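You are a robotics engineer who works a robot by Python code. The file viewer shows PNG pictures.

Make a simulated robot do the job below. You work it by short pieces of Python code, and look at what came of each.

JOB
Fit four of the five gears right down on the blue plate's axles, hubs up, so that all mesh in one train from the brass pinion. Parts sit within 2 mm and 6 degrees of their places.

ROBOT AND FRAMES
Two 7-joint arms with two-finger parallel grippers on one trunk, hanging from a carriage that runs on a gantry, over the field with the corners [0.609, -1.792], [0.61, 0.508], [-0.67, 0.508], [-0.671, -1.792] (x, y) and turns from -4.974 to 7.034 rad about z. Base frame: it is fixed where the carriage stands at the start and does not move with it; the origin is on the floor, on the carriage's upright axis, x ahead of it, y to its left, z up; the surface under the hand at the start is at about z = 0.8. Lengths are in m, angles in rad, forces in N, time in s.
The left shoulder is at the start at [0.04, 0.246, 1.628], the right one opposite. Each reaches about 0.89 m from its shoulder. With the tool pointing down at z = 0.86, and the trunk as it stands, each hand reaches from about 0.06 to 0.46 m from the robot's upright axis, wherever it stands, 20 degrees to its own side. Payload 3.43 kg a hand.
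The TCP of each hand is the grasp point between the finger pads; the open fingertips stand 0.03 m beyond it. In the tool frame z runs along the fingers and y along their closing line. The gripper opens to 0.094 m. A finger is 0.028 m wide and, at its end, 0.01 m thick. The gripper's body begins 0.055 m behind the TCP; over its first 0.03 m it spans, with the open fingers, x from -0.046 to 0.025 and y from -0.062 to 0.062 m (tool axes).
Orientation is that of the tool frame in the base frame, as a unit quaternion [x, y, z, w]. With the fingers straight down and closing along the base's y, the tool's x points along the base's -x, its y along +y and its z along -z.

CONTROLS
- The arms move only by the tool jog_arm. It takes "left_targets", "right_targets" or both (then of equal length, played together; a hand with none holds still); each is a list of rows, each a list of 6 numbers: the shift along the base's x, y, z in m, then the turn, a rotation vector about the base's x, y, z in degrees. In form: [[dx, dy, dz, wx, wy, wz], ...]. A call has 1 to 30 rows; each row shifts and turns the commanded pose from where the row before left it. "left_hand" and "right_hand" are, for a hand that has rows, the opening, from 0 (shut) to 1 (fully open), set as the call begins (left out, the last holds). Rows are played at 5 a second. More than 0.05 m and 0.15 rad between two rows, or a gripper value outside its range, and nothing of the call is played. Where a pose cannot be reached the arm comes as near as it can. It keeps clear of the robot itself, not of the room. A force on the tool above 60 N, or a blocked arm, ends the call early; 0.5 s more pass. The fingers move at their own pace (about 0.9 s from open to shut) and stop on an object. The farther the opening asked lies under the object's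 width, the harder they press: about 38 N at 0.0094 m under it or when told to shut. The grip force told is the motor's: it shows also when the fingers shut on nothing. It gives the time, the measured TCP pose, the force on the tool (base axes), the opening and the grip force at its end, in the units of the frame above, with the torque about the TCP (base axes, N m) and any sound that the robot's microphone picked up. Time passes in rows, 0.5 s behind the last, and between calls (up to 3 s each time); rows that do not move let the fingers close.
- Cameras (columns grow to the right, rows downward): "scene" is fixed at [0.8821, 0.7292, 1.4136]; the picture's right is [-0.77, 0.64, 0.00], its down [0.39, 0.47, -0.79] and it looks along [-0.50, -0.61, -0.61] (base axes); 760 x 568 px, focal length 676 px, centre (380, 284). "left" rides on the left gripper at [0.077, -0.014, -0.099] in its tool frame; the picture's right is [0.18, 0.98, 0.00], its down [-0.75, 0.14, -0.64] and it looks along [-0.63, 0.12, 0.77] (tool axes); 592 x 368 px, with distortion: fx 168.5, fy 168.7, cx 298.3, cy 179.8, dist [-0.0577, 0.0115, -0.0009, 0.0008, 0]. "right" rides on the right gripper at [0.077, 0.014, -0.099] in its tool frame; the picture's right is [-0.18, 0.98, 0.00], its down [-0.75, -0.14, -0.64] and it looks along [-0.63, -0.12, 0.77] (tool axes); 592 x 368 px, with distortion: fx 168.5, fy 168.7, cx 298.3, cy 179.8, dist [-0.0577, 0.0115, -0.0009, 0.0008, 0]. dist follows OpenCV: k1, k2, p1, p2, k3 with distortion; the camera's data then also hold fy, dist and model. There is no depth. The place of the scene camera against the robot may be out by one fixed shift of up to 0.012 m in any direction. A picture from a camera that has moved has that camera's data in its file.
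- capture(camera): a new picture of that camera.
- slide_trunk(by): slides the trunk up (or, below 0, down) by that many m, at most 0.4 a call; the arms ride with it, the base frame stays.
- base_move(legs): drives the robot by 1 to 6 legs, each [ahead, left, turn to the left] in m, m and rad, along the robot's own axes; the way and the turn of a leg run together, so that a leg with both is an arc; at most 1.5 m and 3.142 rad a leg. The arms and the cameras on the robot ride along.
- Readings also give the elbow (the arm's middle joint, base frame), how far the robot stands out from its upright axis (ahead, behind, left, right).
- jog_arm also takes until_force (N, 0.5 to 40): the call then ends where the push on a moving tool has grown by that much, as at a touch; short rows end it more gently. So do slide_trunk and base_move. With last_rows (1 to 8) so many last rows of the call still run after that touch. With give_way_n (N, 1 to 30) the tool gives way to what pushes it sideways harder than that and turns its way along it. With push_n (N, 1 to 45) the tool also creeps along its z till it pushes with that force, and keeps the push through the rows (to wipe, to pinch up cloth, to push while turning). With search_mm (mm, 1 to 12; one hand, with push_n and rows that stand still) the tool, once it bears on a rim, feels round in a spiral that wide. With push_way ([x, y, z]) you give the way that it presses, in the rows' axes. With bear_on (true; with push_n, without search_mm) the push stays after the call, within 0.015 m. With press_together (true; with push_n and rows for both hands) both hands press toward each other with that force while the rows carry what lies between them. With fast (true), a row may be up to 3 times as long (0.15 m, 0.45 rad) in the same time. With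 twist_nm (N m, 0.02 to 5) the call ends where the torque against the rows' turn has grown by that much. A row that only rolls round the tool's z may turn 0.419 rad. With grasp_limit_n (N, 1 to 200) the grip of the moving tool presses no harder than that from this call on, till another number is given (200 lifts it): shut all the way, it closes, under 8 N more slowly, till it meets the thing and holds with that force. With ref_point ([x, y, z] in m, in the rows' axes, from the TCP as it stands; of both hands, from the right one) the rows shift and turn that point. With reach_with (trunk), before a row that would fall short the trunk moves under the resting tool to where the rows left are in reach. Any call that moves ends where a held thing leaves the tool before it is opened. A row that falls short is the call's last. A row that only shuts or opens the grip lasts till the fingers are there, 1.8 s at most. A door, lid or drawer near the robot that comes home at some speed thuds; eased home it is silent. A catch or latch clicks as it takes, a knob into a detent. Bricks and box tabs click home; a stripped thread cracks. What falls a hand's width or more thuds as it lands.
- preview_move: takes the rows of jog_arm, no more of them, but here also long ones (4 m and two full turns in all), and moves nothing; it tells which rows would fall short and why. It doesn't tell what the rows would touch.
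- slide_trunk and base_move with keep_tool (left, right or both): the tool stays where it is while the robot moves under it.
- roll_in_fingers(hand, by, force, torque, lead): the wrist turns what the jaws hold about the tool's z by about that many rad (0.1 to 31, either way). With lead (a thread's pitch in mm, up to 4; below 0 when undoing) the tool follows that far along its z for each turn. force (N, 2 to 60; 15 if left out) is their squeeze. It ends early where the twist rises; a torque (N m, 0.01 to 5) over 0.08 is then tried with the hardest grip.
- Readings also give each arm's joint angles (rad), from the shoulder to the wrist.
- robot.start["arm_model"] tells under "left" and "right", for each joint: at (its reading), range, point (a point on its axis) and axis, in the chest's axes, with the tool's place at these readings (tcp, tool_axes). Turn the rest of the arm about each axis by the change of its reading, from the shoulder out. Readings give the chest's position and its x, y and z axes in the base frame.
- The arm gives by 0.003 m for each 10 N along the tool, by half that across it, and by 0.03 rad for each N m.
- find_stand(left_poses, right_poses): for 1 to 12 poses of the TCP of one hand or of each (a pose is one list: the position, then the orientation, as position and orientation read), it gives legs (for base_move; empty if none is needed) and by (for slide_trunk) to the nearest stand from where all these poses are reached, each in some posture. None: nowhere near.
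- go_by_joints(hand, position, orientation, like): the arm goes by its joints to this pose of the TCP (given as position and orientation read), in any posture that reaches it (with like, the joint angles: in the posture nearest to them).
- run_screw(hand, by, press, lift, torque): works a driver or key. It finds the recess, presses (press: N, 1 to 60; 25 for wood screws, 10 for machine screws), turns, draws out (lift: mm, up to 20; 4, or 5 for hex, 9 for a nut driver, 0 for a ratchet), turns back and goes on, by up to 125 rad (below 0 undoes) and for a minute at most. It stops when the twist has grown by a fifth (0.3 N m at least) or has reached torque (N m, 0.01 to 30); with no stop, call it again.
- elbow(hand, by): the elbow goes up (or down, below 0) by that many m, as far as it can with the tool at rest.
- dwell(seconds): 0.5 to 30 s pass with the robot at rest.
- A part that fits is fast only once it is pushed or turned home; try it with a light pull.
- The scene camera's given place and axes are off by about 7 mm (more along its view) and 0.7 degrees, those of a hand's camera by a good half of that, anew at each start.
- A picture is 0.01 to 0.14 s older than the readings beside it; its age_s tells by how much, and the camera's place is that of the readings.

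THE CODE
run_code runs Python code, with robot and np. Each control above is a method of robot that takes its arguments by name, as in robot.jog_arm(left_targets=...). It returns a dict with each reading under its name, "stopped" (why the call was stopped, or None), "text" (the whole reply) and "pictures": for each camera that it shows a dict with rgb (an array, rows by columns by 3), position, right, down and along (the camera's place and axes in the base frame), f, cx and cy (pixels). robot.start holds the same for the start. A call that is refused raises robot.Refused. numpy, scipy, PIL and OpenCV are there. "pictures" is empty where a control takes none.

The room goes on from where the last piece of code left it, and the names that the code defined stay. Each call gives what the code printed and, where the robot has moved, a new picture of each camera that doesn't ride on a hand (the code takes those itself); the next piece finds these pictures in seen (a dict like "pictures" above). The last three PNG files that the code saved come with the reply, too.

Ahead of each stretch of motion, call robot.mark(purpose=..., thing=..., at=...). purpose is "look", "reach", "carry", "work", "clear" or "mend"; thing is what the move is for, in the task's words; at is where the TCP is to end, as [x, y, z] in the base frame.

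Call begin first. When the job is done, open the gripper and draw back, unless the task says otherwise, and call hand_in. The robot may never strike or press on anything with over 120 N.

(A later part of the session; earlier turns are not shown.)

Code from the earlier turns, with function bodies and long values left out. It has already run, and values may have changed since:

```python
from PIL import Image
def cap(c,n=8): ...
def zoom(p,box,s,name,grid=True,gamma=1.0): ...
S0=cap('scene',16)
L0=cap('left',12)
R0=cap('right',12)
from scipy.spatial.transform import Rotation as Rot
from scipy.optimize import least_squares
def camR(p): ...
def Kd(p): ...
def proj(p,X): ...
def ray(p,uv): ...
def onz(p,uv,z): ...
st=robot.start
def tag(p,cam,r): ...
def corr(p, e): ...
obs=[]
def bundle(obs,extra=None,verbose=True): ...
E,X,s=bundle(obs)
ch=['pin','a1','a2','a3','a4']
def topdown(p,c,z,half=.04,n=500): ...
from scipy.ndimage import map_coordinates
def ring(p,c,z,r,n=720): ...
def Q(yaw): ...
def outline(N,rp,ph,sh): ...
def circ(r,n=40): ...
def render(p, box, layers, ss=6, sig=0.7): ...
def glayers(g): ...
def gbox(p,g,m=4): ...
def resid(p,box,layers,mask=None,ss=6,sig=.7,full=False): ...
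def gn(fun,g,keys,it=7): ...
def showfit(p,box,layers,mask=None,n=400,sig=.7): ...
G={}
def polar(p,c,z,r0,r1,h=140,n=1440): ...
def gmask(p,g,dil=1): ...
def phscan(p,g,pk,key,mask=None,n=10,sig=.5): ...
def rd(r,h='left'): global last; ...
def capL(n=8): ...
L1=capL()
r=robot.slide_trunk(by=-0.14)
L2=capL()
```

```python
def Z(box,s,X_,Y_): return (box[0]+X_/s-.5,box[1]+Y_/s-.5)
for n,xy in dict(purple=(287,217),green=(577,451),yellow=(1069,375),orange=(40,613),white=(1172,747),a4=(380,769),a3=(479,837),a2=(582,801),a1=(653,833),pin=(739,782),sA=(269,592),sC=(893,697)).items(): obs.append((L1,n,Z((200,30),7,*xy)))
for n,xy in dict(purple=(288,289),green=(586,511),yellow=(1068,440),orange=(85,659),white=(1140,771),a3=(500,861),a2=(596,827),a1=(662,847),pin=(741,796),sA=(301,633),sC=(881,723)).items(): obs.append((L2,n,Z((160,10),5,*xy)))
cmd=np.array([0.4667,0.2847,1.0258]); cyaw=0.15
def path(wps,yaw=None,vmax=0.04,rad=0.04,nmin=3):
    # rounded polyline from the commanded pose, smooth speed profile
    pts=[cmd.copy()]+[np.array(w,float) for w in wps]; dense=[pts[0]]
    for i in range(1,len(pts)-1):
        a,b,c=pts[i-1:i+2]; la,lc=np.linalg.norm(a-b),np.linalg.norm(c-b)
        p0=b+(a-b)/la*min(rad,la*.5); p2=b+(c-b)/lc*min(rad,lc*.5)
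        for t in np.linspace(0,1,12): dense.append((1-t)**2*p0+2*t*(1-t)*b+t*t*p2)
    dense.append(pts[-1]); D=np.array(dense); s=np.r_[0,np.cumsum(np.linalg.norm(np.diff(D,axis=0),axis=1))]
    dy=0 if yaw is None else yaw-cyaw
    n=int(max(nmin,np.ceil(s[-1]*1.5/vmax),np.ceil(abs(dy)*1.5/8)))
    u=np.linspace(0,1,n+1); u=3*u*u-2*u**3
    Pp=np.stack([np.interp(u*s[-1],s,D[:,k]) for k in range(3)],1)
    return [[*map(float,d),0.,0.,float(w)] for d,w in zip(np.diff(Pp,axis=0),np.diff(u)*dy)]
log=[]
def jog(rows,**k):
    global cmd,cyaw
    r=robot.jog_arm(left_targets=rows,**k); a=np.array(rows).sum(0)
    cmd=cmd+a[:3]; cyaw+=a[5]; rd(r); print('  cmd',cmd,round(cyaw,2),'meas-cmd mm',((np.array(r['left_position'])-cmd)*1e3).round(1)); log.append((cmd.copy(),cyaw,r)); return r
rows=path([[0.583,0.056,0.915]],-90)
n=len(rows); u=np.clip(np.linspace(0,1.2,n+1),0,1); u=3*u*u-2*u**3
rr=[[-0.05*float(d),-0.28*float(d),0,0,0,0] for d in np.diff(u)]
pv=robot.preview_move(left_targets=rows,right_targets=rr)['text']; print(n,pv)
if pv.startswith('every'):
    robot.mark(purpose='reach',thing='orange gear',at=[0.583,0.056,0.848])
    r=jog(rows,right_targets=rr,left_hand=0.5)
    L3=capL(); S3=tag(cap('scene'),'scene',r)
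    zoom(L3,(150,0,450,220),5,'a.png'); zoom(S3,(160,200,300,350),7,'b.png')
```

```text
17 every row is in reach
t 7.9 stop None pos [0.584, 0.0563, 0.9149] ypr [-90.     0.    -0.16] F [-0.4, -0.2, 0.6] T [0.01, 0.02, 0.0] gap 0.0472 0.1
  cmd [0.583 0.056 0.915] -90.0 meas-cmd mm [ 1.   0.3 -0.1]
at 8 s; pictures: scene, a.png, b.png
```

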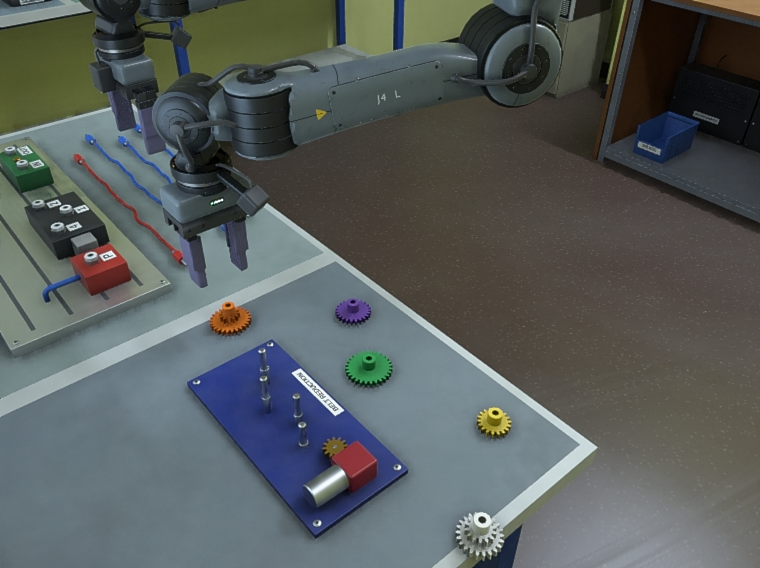

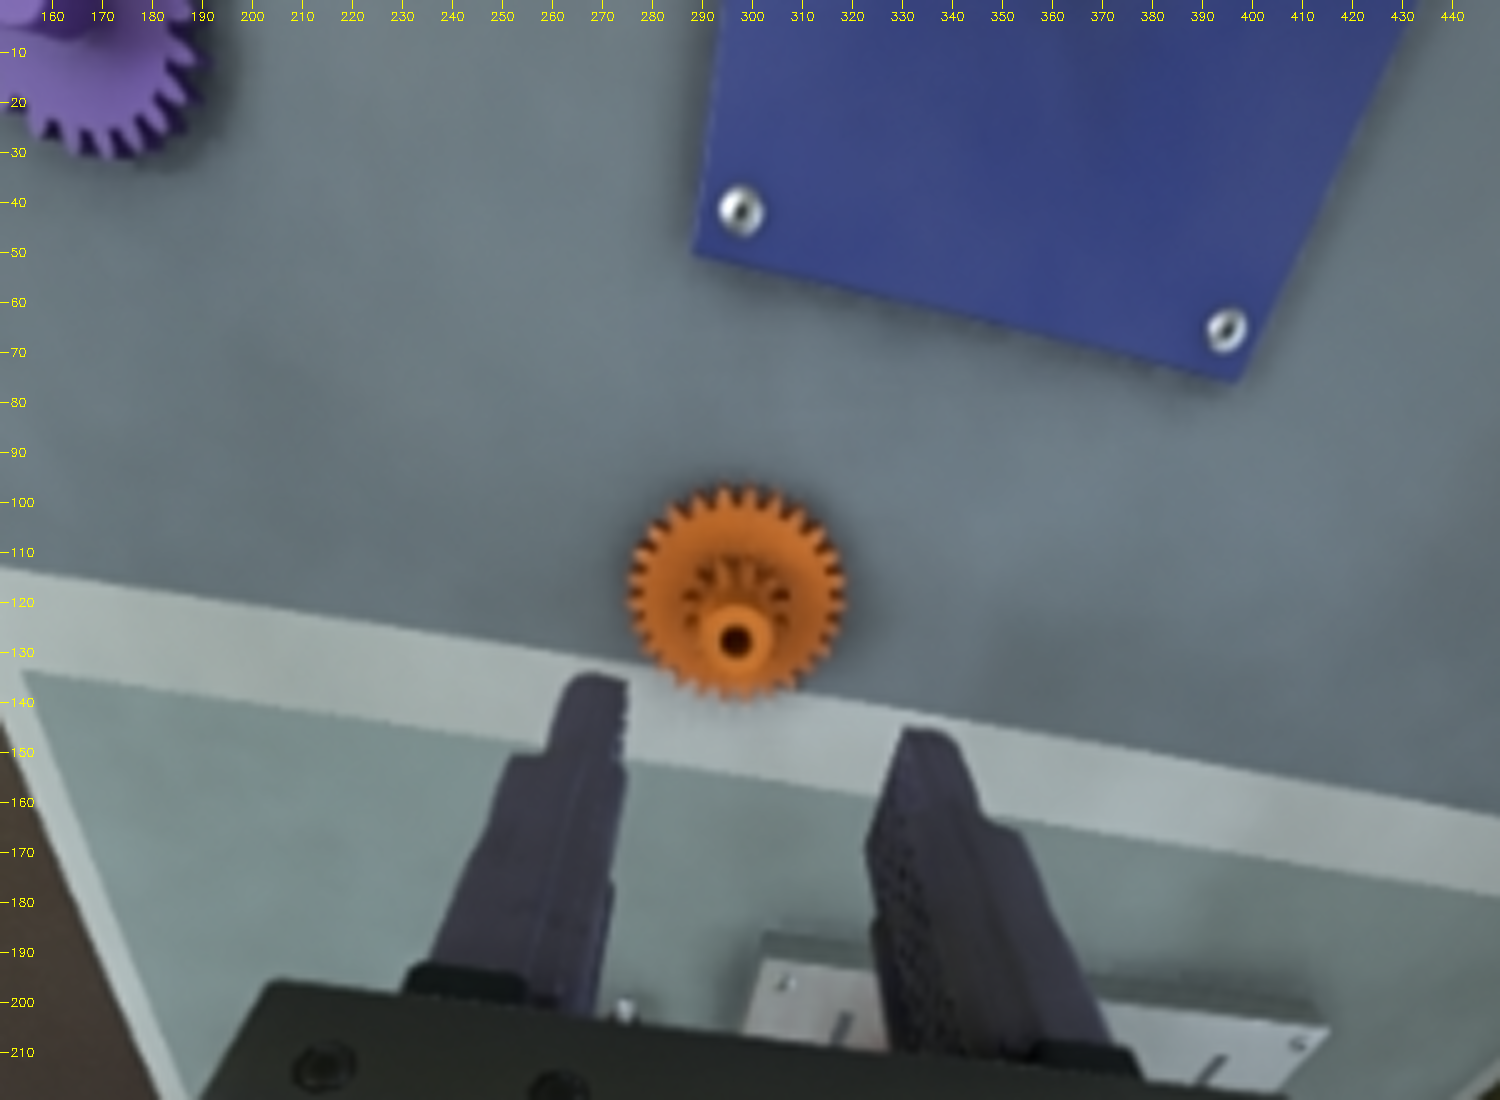

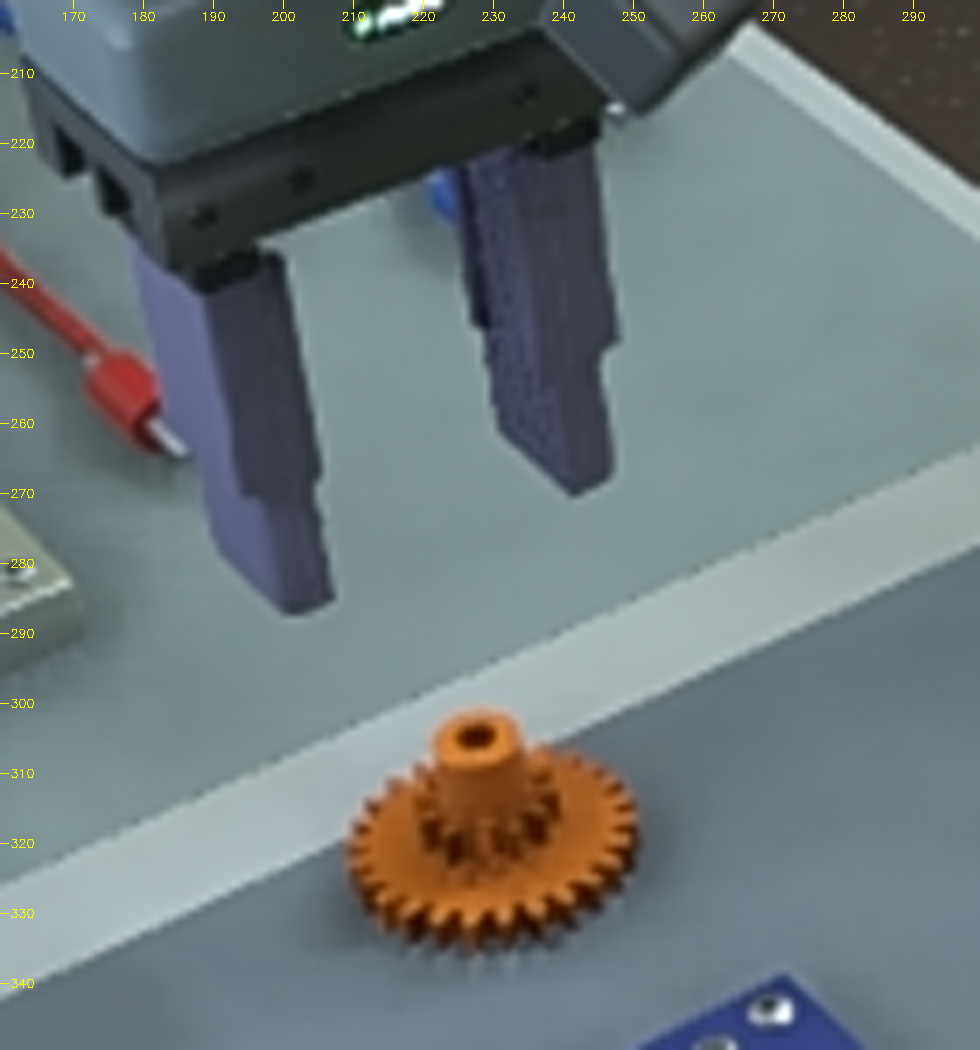

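```python
Ls=[L0,L1,L2,L3]
mt=np.array([0.077,-0.014,-0.099]); mR=np.mean([camR(p)@p['tR'] for p in Ls],0); u,_,vt=np.linalg.svd(mR); mR=u@vt
print([ (p['tR'].T@(p['position']-p['tp'])).round(4) for p in Ls])
def fuse(p):
    Rc=mR.T@camR(p); Rc=Rc.T   # tool rotation from the camera's data
    Rm=Rot.from_matrix([Rc,p['tR']]).mean().as_matrix()
    p['fR']=Rm; p['fp']=(p['tp']+p['position']-Rc@mt)/2; return p
for p in Ls: fuse(p)
def mkcam(p,tp,tR,e):
    q=dict(p); q['position']=tp+tR@mt; q['right'],q['down'],q['along']=mR@tR.T; q['TP']=tp; q['TR']=tR
    return corr(q,e)
for n,xy in dict(orange=(736,641),sA=(741,211),sB=(1227,330)).items(): obs.append((L3,n,Z((150,0),5,*xy)))
fobs=[(L3,L3,(1,-1,.0472),Z((150,0),5,627,682)),(L3,L3,(1,1,.0472),Z((150,0),5,904,727)),(L3,L3,(-1,1,.0472),Z((150,0),5,866,848)),
(L2,L2,(1,-1,.094),Z((160,10),5,441,611)),(L2,L2,(1,1,.094),Z((160,10),5,978,697)),(L2,L2,(-1,1,.094),Z((160,10),5,927,812)),
(S0,L3,(1,1,.0472),Z((160,200),7,335,600)),(S0,L3,(1,-1,.0472),Z((160,200),7,574,496)),(S0,L3,(-1,-1,.0472),Z((160,200),7,499,428))]
def bundle2(verbose=True,extra=None):
    names=sorted({o[1] for o in obs}); cams=['scene','left','right']; nn=len(names); o1=20+3*nn
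    x0=np.zeros(o1+6*len(Ls)); x0[18]=.014; x0[19]=.03
    for i,n in enumerate(names):
        o=[o for o in obs if o[1]==n][0]; x0[20+3*i:23+3*i]=X[n] if n in X else onz(o[0],o[2],.805)[0]
    def un(x): return {c:x[6*i:6*i+6] for i,c in enumerate(cams)},{n:x[20+3*i:23+3*i] for i,n in enumerate(names)}
    def cs(x):
        E,_=un(x); C={id(S0):corr(S0,E['scene']),id(R0):corr(R0,E['right'])}
        for i,p in enumerate(Ls):
            d=x[o1+6*i:o1+6*i+6]; C[id(p)]=mkcam(p,p['fp']+d[:3],Rot.from_rotvec(d[3:]).as_matrix()@p['fR'],E['left'])
        return C
    grp={}
    for o in obs: grp.setdefault(id(o[0]),[]).append(o)
    def f(x):
        E,Xx=un(x); C=cs(x); r=[]
        for k,os_ in grp.items():
            r+=list(((proj(C[k],[Xx[o[1]] for o in os_])-[o[2] for o in os_])/np.array([o[3] if len(o)>3 else .3 for o in os_])[:,None]).ravel())
        for p,pl,(sx,sy,gap),uv in fobs:
            c=C[id(pl)]; r+=list((proj(C[id(p)],c['TP']+c['TR']@[sx*x[18],sy*gap/2,x[19]])[0]-uv)/.6)
        r+=list(E['scene'][:3]/.007)+list(E['scene'][3:]/.01)
        for c in cams[1:]: r+=list(E[c][:3]/.003)+list(E[c][3:]/.006)
        r+=[(x[18]-.014)/.002,(x[19]-.03)/.0007]
        r+=list((x[o1:].reshape(-1,6)/([.0006]*3+[.0015]*3)).ravel())
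        for a,b in [('sA','sB'),('sA','sC'),('sA','sD'),('green','purple'),('green','yellow'),('white','orange'),('a3','a4')]:
            r.append((Xx[a][2]-Xx[b][2])/.0002)
        if extra: r+=extra(E,Xx)
        return np.array(r)
    s=least_squares(f,x0,x_scale=0.001,loss='soft_l1',f_scale=2); E,Xx=un(s.x); C=cs(s.x)
    sd=np.sqrt(np.diag(np.linalg.inv(s.jac.T@s.jac))); Es,Xs=un(sd)
    if verbose:
        print('cost',s.cost,len(s.fun),len(x0),'finger',s.x[18:20])
        for c in cams: print(c,E[c],Es[c])
        for n in names: print(n,Xx[n],Xs[n])
        print((s.x[o1:].reshape(-1,6)*1e3).round(1))
    return E,Xx,C
E,X,C=bundle2()
c=C[id(L3)]; print('TCP',c['TP'],'orange rel',X['orange']-c['TP'])
for a,b in zip(ch,ch[1:]): print(a,b,np.linalg.norm((X[a]-X[b])[:2]))
g={**G['orange'],'x':X['orange'][0]*1e3,'y':X['orange'][1]*1e3,'z':X['orange'][2]*1e3}
box=gbox(c,g); m=gmask(c,g,0); keys=['x','y','rp','ph','rh','wp','ph2','h','lv']
g,e=gn(lambda g:resid(c,box,glayers(g),m,sig=.6),g,keys,6); print(e,{k:round(float(g[k]),2) for k in keys})
Image.fromarray(showfit(c,box,glayers(g),m,sig=.6)).save('a.png')
```

```text
[array([ 0.079 , -0.0124, -0.0979]), array([ 0.0793, -0.0148, -0.0994]), array([ 0.0776, -0.0134, -0.0995]), array([ 0.0783, -0.0169, -0.0991])]
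cost 21.64586191869997 191 86 finger [0.0132 0.0298]
scene [-0.0005 -0.0026  0.0115  0.0026 -0.0107 -0.0006] [0.003  0.0025 0.0024 0.003  0.0034 0.003 ]
left [-0.0027  0.001  -0.0036  0.0002  0.0015 -0.0101] [0.0005 0.0007 0.0009 0.0024 0.0022 0.0025]
right [ 0.003  -0.0045  0.0087 -0.0031  0.0036  0.0023] [0.0014 0.002  0.0018 0.0039 0.0033 0.0028]
a1 [0.6263 0.2981 0.8399] [0.0009 0.0008 0.0012]
a2 [0.6119 0.2677 0.8495] [0.0008 0.0007 0.0012]
a3 [0.6295 0.2298 0.8595] [0.0008 0.0007 0.0012]
a4 [0.6066 0.1901 0.8594] [0.0008 0.0008 0.0012]
green [0.4926 0.2486 0.8196] [0.0007 0.0006 0.0012]
orange [0.5794 0.0568 0.8289] [0.0007 0.0008 0.0012]
pin [0.6075 0.331  0.8194] [0.001  0.0008 0.0013]
purple [0.4391 0.1489 0.8196] [0.0006 0.0007 0.0013]
sA [0.5664 0.1357 0.8059] [0.0007 0.0006 0.0012]
sB [0.6723 0.1353 0.806 ] [0.0008 0.0008 0.0012]
sC [0.5663 0.3871 0.8059] [0.001  0.0009 0.0012]
sD [0.6726 0.3869 0.8059] [0.0012 0.001  0.0012]
white [0.5558 0.4986 0.8289] [0.0013 0.0011 0.0012]
yellow [0.4378 0.4101 0.8196] [0.001  0.0009 0.0013]
[[ 0.3 -0.   0.1  0.3 -0.7 -0.7]
 [-0.4  0.2 -0.   0.3  0.9  0.7]
 [-0.2 -0.3  0.5 -0.4  0.  -0. ]
 [ 0.3  0.1 -0.3 -0.1 -0.2 -0.3]]
TCP [0.5829 0.057  0.9148] orange rel [-0.0035 -0.0002 -0.0858]
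pin a1 0.037906477389810796
a1 a2 0.033671895037978815
a2 a3 0.041738292528800236
a3 a4 0.04578905779286131
9.236405522499684 {'x': 579.43, 'y': 56.75, 'rp': 26.08, 'ph': 9.53, 'rh': 8.51, 'wp': 0.79, 'ph2': 25.31, 'h': 13.69, 'lv': 11.56}
at 8 s; pictures: a.png
```

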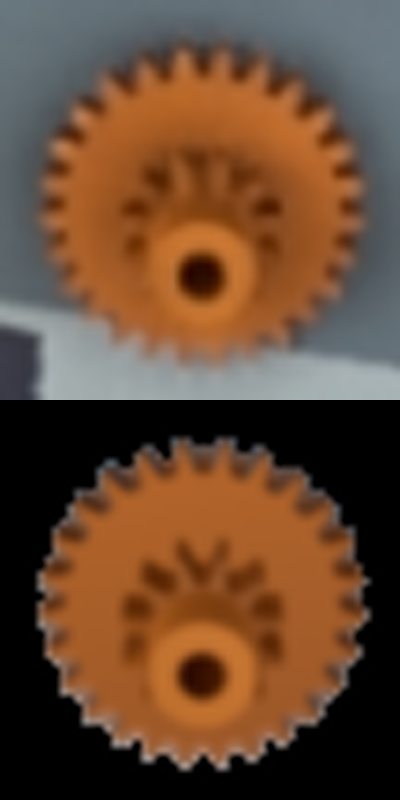

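```python
robot.mark(purpose='reach',thing='orange gear',at=[0.5795,0.0565,0.8475])
r=jog(path([[0.5795,0.0561,0.88],[0.5795,0.0561,0.8475]],vmax=0.02),left_hand=0.32)
L4=fuse(capL()); S4=tag(cap('scene'),'scene',r)
zoom(L4,(240,80,370,190),9,'a.png'); zoom(S4,(185,255,275,345),10,'b.png')
def centroid(p,uv,rad,dark=True,it=4):
    g=p['img'].max(2) if dark else p['img'][...,:2].mean(2); uv=np.array(uv,float)
    for _ in range(it):
        t=np.arange(-rad,rad+.01,.25); xx,yy=np.meshgrid(t,t); m=xx**2+yy**2<=rad**2
        x0,y0=int(uv[0])-20,int(uv[1])-20
        v=map_coordinates(g,[uv[1]+yy[m],uv[0]+xx[m]],order=1,mode='nearest'); v=-v if dark else v
        lo=np.percentile(v,25); hi=np.percentile(v,95); w=np.clip((v-lo)/(hi-lo)-.25,0,.4)
        uv+=[(w*xx[m]).sum()/w.sum(),(w*yy[m]).sum()/w.sum()]
    return uv
def addobs(p,names):
    c=mkcam(p,p['fp'],p['fR'],E['left'])
    for n in names:
        uv=proj(c,X[n])[0]; sc=168.5/((X[n]-c['position'])@c['along'])
        u2=centroid(p,uv,sc*.0072,dark=n in G or n=='purple'); print(n,uv,u2); obs.append((p,n,tuple(u2)))
    Ls.append(p)
addobs(L4,['orange','sA','sB'])
zoom(L4,(0,0,592,368),2,'c.png')
```

```text
t 9.5 stop None pos [0.5781, 0.0567, 0.8479] ypr [-89.92   0.08  -0.08] F [-0.4, -0.4, 0.7] T [-0.05, 0.0, -0.01] gap 0.0304 0.1
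  cmd [0.5795 0.0561 0.8475] -90.0 meas-cmd mm [-1.4  0.6  0.4]
orange [302.0465 161.2246] [301.3938 148.2959]
sA [304.8579  43.875 ] [305.0563  42.2306]
sB [439.6316  78.6398] [441.2592  78.0351]
at 10 s; pictures: scene, a.png, b.png, c.png
```

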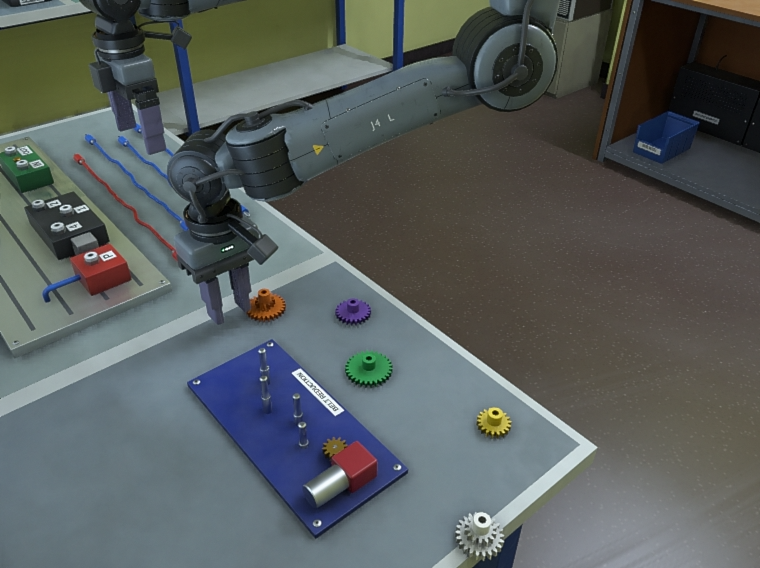

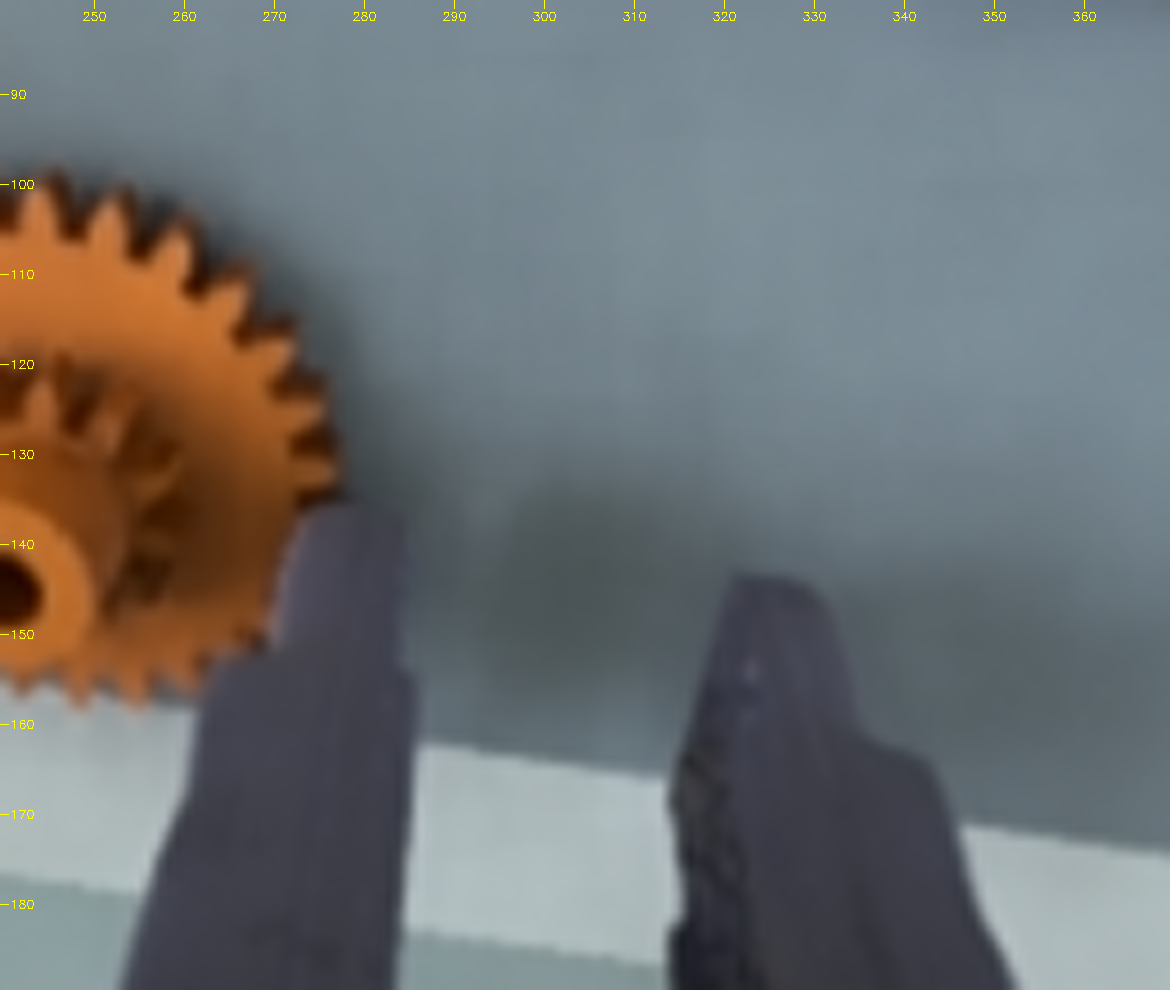

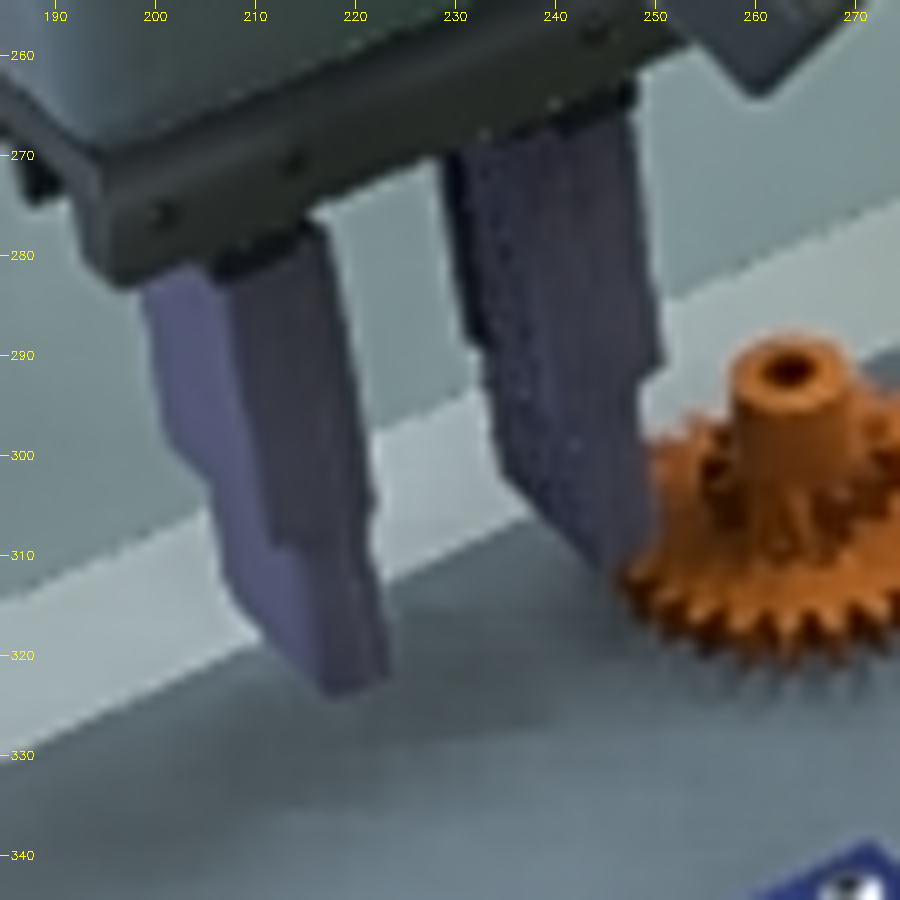

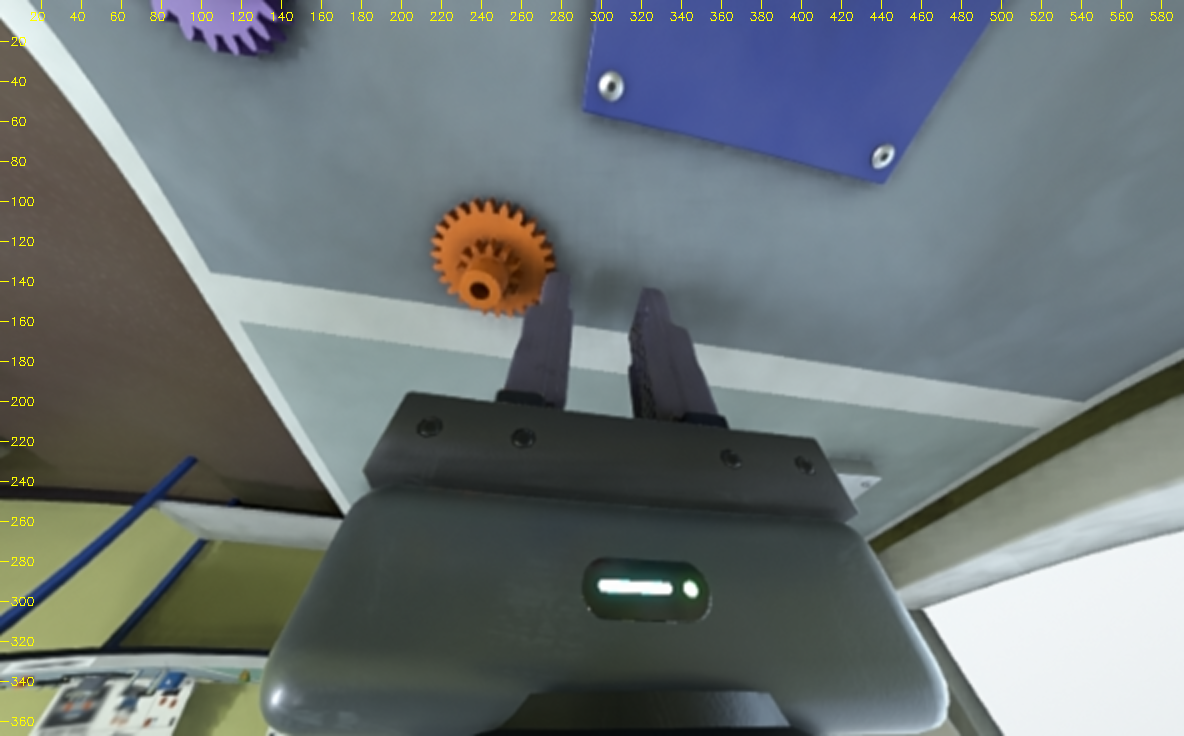

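```python
print(r['text'])
obs[:]=[o for o in obs if not(o[0] is L4 and o[1]=='orange')]
u1=centroid(L4,(239.5,145),8.5); u2=centroid(S4,(263.4,291.4),4.2); print(u1,u2)
X['orange2']=onz(corr(S0,E['scene']),u2,X['orange'][2])[0]
obs+= [(L4,'orange2',tuple(u1)),(S0,'orange2',tuple(u2))]
fobs+=[(L4,L4,(1,-1,.0304),Z((240,80),9,408,512)),(L4,L4,(1,1,.0304),Z((240,80),9,733,572)),(L4,L4,(-1,1,.0304),Z((240,80),9,668,790)),
(S0,L4,(1,1,.0304),Z((185,255),10,393,677)),(S0,L4,(-1,-1,.0304),Z((185,255),10,499,474))]
ex=lambda E,X:[(X['orange2'][2]-X['orange'][2])/.0002]
E,X,C=bundle2(extra=ex)
c=C[id(L4)]; print('TCP',c['TP'],'orange rel',X['orange2']-c['TP'])
for a,b in zip(ch,ch[1:]): print(a,b,np.linalg.norm((X[a]-X[b])[:2]))
g={**G['orange'],'x':X['orange2'][0]*1e3,'y':X['orange2'][1]*1e3,'z':X['orange2'][2]*1e3,'wp':1.3}
box=gbox(c,g); m=gmask(c,g,0); m[134:,268:]=False; m[150:,260:]=False
g['ph']=phscan(c,g,'ph','N',m)[1]; g['ph2']=phscan(c,g,'ph2','N2',m)[1]
keys=['x','y','rp','ph','rh','wp','ph2','h','lv','t','rb']
g,e=gn(lambda g:resid(c,box,glayers(g),m,sig=.6),g,keys,6); print(e,{k:round(float(g[k]),2) for k in keys})
Image.fromarray(showfit(c,box,glayers(g),m,sig=.6)).save('a.png')
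d=np.abs(S4['img']*S0['img'][400:].mean()/S4['img'][400:].mean()-S0['img']).max(2); Image.fromarray(np.clip(d*4,0,255).astype(np.uint8)).save('b.png')
```

```text
clock: 9.5
left_position: [0.5781, 0.0567, 0.8479]
left_orientation: [0.707, 0.708, -0.001, 0.0]
left_wrist_force: [-0.4, -0.4, 0.7]
left_torque: [-0.05, 0.0, -0.01]
left_finger_gap: 0.0304
left_finger_force: 0.1
left_joint angles: [0.096, 0.038, -0.543, 1.272, -0.34, -1.319, -0.705]
left_elbow: [0.2952, 0.2448, 1.1537]
right_position: [0.5376, -0.2492, 0.9753]
right_orientation: [-0.002, 1.0, 0.0, 0.0]
right_wrist_force: [-0.1, 0.6, 0.7]
right_torque: [0.03, 0.0, 0.01]
right_finger_gap: 0.0938
right_finger_force: 0.2
right_joint angles: [-0.274, -0.026, 0.049, 1.965, -0.101, -1.691, 0.045]
right_elbow: [0.1782, -0.2384, 1.1541]
left joints allow a turn about the tool's z of: [4.363, -1.745]
trunk travel left (down, up): [-0.641, 0.14]
robot x, y, heading: [0.1953, 0.0003, 0.005]
stands out: [0.436, 0.094, 0.317, 0.313]
chest position: [0.1966, 0.0013, 1.4882]
chest axes: [[1.0, 0.0034, 0.0], [-0.0034, 1.0, -0.0001], [0.0, 0.0001, 1.0]]
[239.3819 144.9734] [263.3504 291.5424]
cost 27.722211020561822 216 95 finger [0.0132 0.0298]
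scene [-0.     -0.0034  0.0133  0.003  -0.01   -0.0008] [0.0028 0.0024 0.0022 0.0028 0.0032 0.0029]
left [-0.0026  0.001  -0.0033  0.0004  0.0018 -0.0094] [0.0004 0.0006 0.0008 0.0023 0.002  0.0024]
right [ 0.0035 -0.0044  0.0091 -0.0027  0.0034  0.0026] [0.0014 0.002  0.0017 0.0038 0.0033 0.0028]
a1 [0.6259 0.298  0.8408] [0.0008 0.0007 0.0011]
a2 [0.6116 0.2676 0.8503] [0.0007 0.0006 0.0011]
a3 [0.6291 0.2298 0.8603] [0.0007 0.0007 0.0011]
a4 [0.6064 0.1902 0.8603] [0.0006 0.0007 0.0011]
green [0.4926 0.2486 0.8204] [0.0006 0.0006 0.0011]
orange [0.5793 0.0572 0.8298] [0.0005 0.0006 0.0011]
orange2 [0.5273 0.0637 0.8298] [0.0005 0.0007 0.0011]
pin [0.6072 0.3308 0.8203] [0.0009 0.0007 0.0011]
purple [0.4393 0.1491 0.8204] [0.0005 0.0006 0.0011]
sA [0.5664 0.136  0.8069] [0.0005 0.0005 0.001 ]
sB [0.6719 0.1355 0.8069] [0.0006 0.0007 0.001 ]
sC [0.5661 0.3867 0.8068] [0.001  0.0008 0.001 ]
sD [0.6721 0.3865 0.8069] [0.0011 0.0009 0.0011]
white [0.5556 0.4979 0.8298] [0.0012 0.001  0.0011]
yellow [0.4379 0.4096 0.8204] [0.0009 0.0009 0.0011]
[[ 0.4 -0.   0.1  0.2 -0.9 -0.8]
 [-0.4  0.2 -0.1  0.3  1.   0.7]
 [-0.2 -0.4  0.6 -0.4 -0.1 -0.1]
 [ 0.2  0.5  0.1  0.3 -0.3 -0.4]
 [ 0.  -0.3 -0.5 -0.2  0.2  0.3]]
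TCP [0.5782 0.057  0.8468] orange rel [-0.0509  0.0067 -0.017 ]
pin a1 0.03779725347862107
a1 a2 0.03357752632092283
a2 a3 0.04161843403576188
a3 a4 0.045668164509220156
12.440625906410018 {'x': 527.48, 'y': 63.53, 'rp': 25.72, 'ph': 11.3, 'rh': 8.65, 'wp': 1.6, 'ph2': 27.4, 'h': 14.01, 'lv': 9.84, 't': 5.85, 'rb': 3.79}
at 10 s; pictures: a.png, b.png
```

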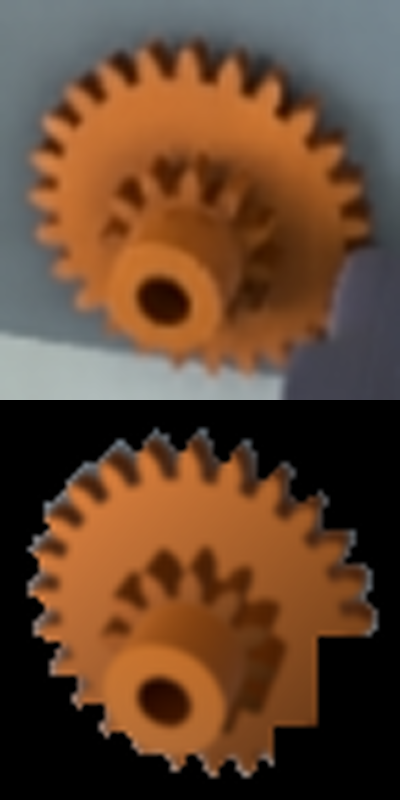

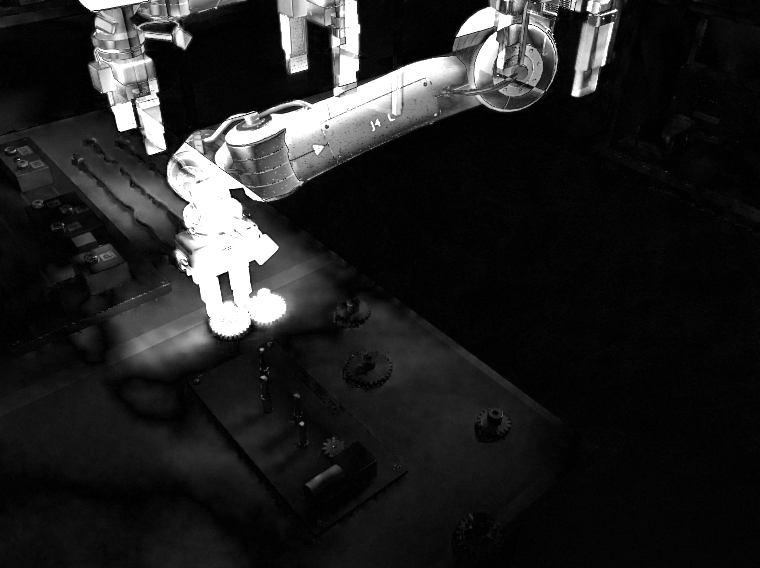

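```python
G['orange'].update(x=g['x'],y=g['y'],z=g['z'],ph=g['ph'],ph2=g['ph2'])
t=cmd+[-0.0512,0.0068,0.001]
robot.mark(purpose='mend',thing='orange gear',at=[0.5275,0.0637,0.848])
r=jog(path([[cmd[0],cmd[1],0.882],[t[0],t[1],0.882],t],vmax=0.018,rad=0.017),left_hand=0.36)
L5=fuse(capL()); S5=tag(cap('scene'),'scene',r)
zoom(L5,(240,80,370,190),9,'a.png'); zoom(S5,(220,245,310,335),10,'b.png')
```

```text
t 11.7 stop None pos [0.5274, 0.0627, 0.847] ypr [-89.92   0.08  -0.08] F [0.7, -0.6, -0.3] T [0.0, 0.0, -0.03] gap 0.0335 0.0
  cmd [0.5283 0.0629 0.8485] -90.0 meas-cmd mm [-0.9 -0.2 -1.5]
at 12 s; pictures: scene, a.png, b.png
```

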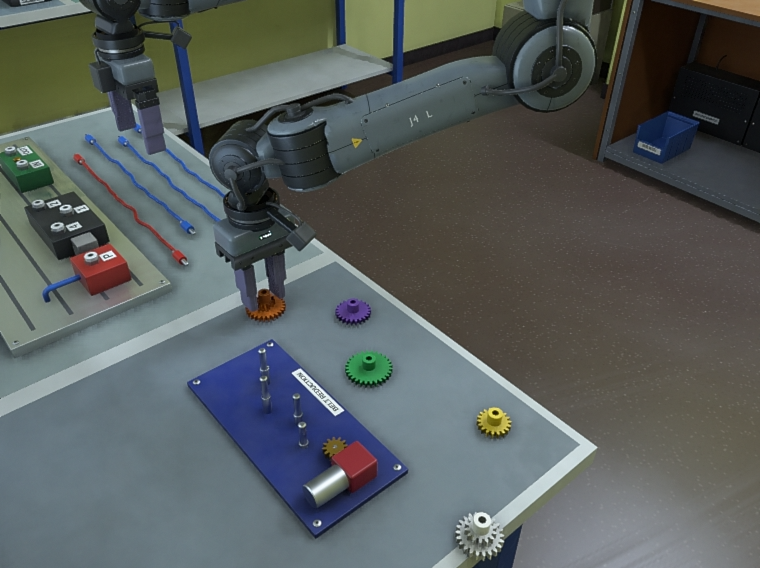

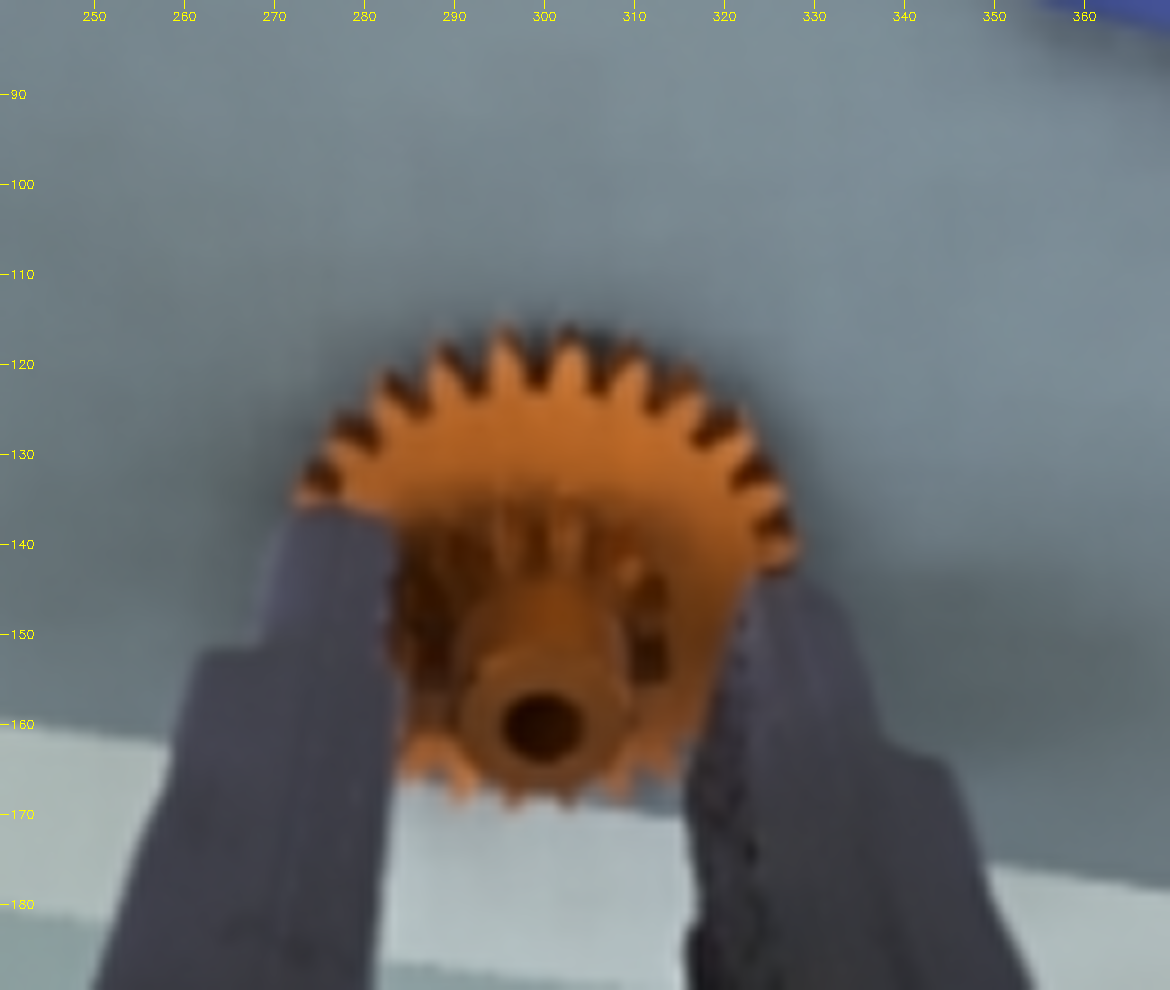

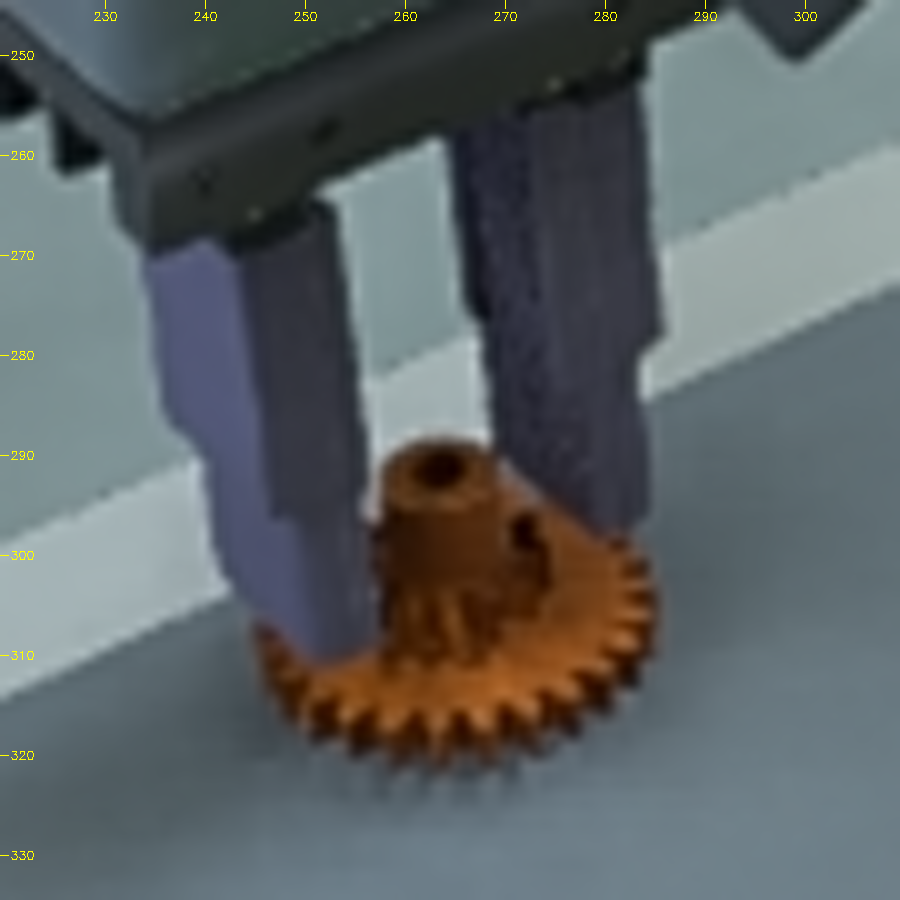

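```python
G['orange2']=G['orange']
addobs(L5,['orange2','sA','sB'])
E,X,C=bundle2(False,ex); c=C[id(L5)]; print('TCP',c['TP'],'orange rel',X['orange2']-c['TP'])
robot.mark(purpose='reach',thing='orange gear',at=[0.5275,0.0637,0.848])
r=jog([[0]*6],left_hand=0.0)
L6=fuse(capL()); S6=tag(cap('scene'),'scene',r)
zoom(L6,(240,80,370,190),9,'a.png'); zoom(S6,(220,245,310,335),10,'b.png')
```

```text
orange2 [300.9129 160.1016] [299.6977 160.3707]
sA [371.9539  68.4285] [370.842   69.1301]
sB [487.9363  99.7794] [487.8244 101.0625]
TCP [0.528  0.0629 0.8467] orange rel [-0.001   0.0005 -0.0169]
t 12.5 stop None pos [0.5287, 0.063, 0.8479] ypr [-89.92  -0.08  -0.08] F [0.4, 0.2, -0.1] T [0.0, -0.02, -0.01] gap 0.0155 37.8
  cmd [0.5283 0.0629 0.8485] -90.0 meas-cmd mm [ 0.4  0.1 -0.6]
at 13 s; pictures: scene, a.png, b.png
```

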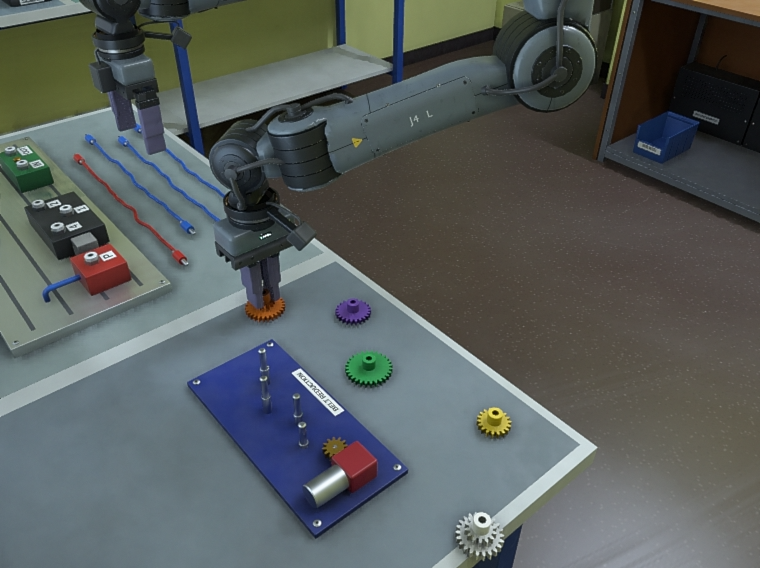

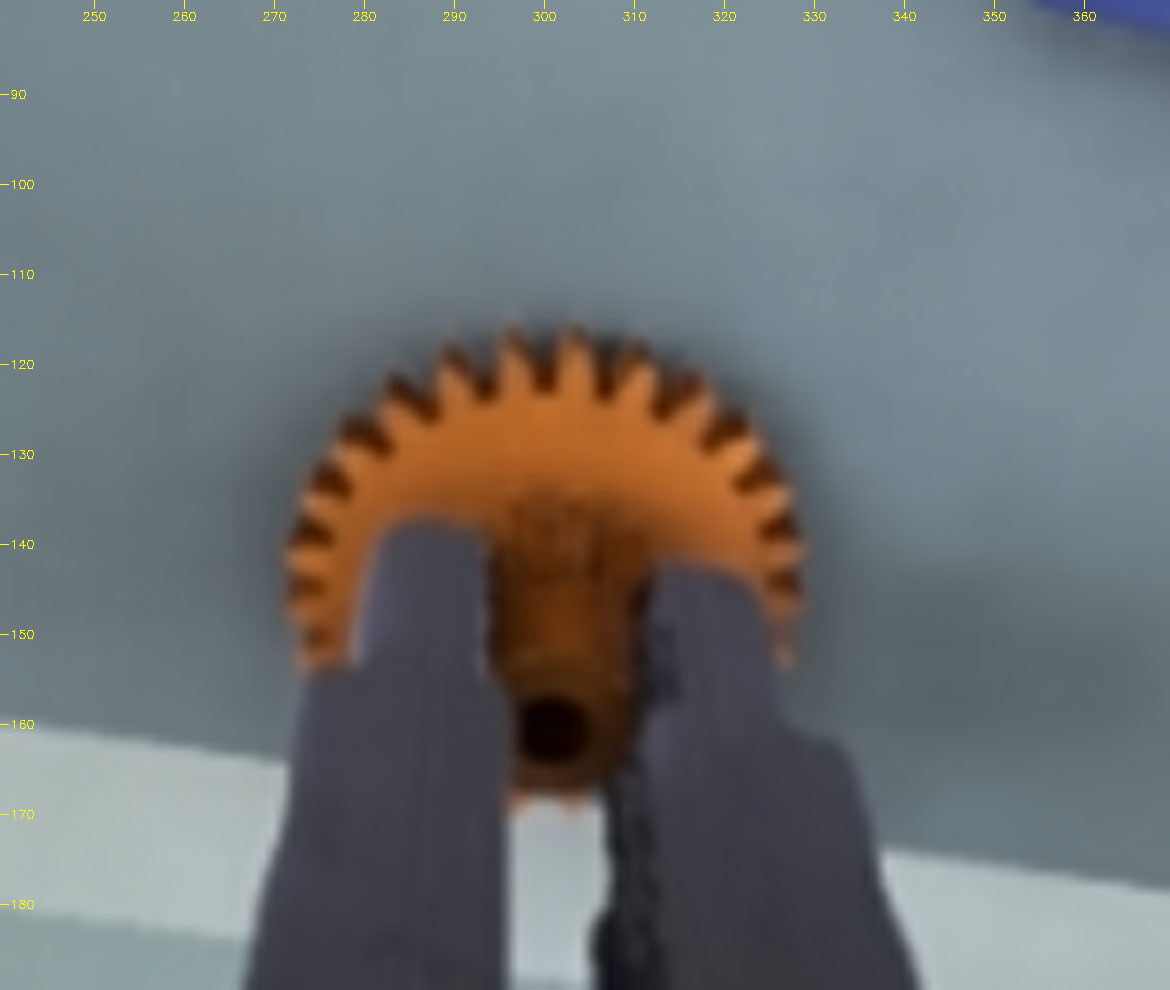

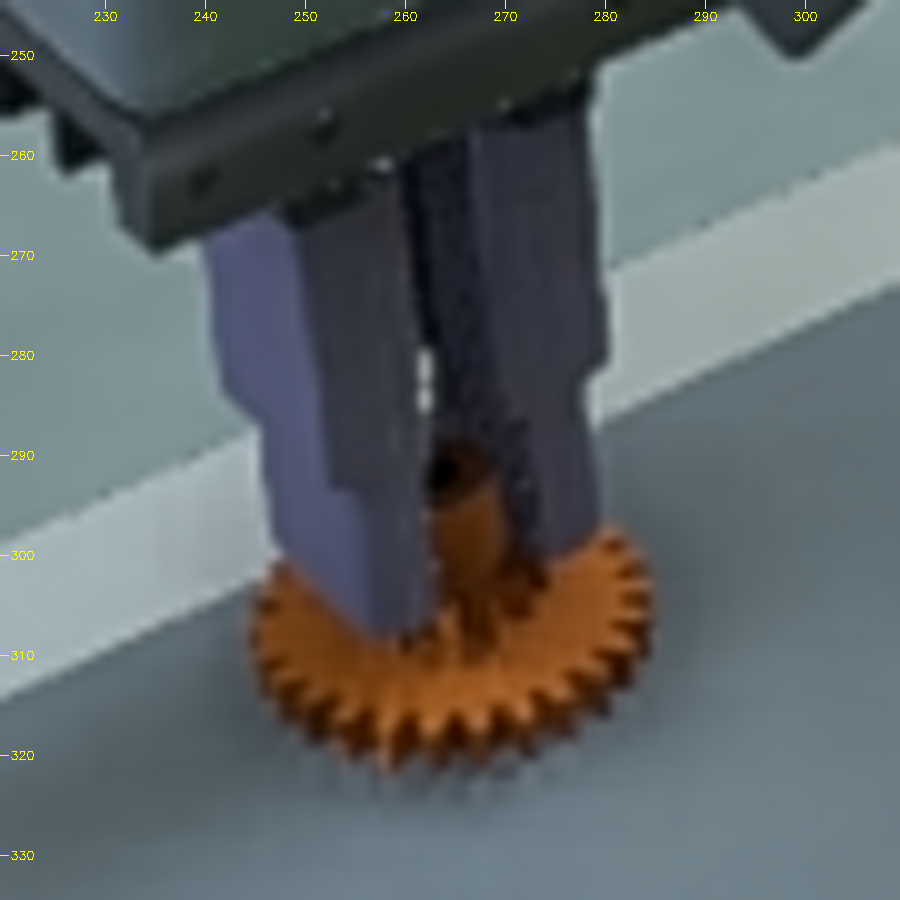

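```python
robot.mark(purpose='carry',thing='orange gear',at=[0.626,0.298,0.860])
r=jog(path([[cmd[0],cmd[1],0.885],[0.56,0.14,0.928],[0.620,0.273,0.921]],yaw=-85.2,vmax=0.035,rad=0.03))
L7=fuse(capL()); S7=tag(cap('scene'),'scene',r)
zoom(L7,(210,0,400,190),6,'a.png'); zoom(S7,(240,320,370,470),8,'b.png')
```

```text
t 15.4 stop None pos [0.6202, 0.2713, 0.9223] ypr [-85.22   0.01   0.16] F [-0.6, -1.0, -0.9] T [0.0, -0.01, 0.02] gap 0.0155 38.3
  cmd [0.62  0.273 0.921] -85.2 meas-cmd mm [ 0.2 -1.7  1.3]
at 15 s; pictures: scene, a.png, b.png
```

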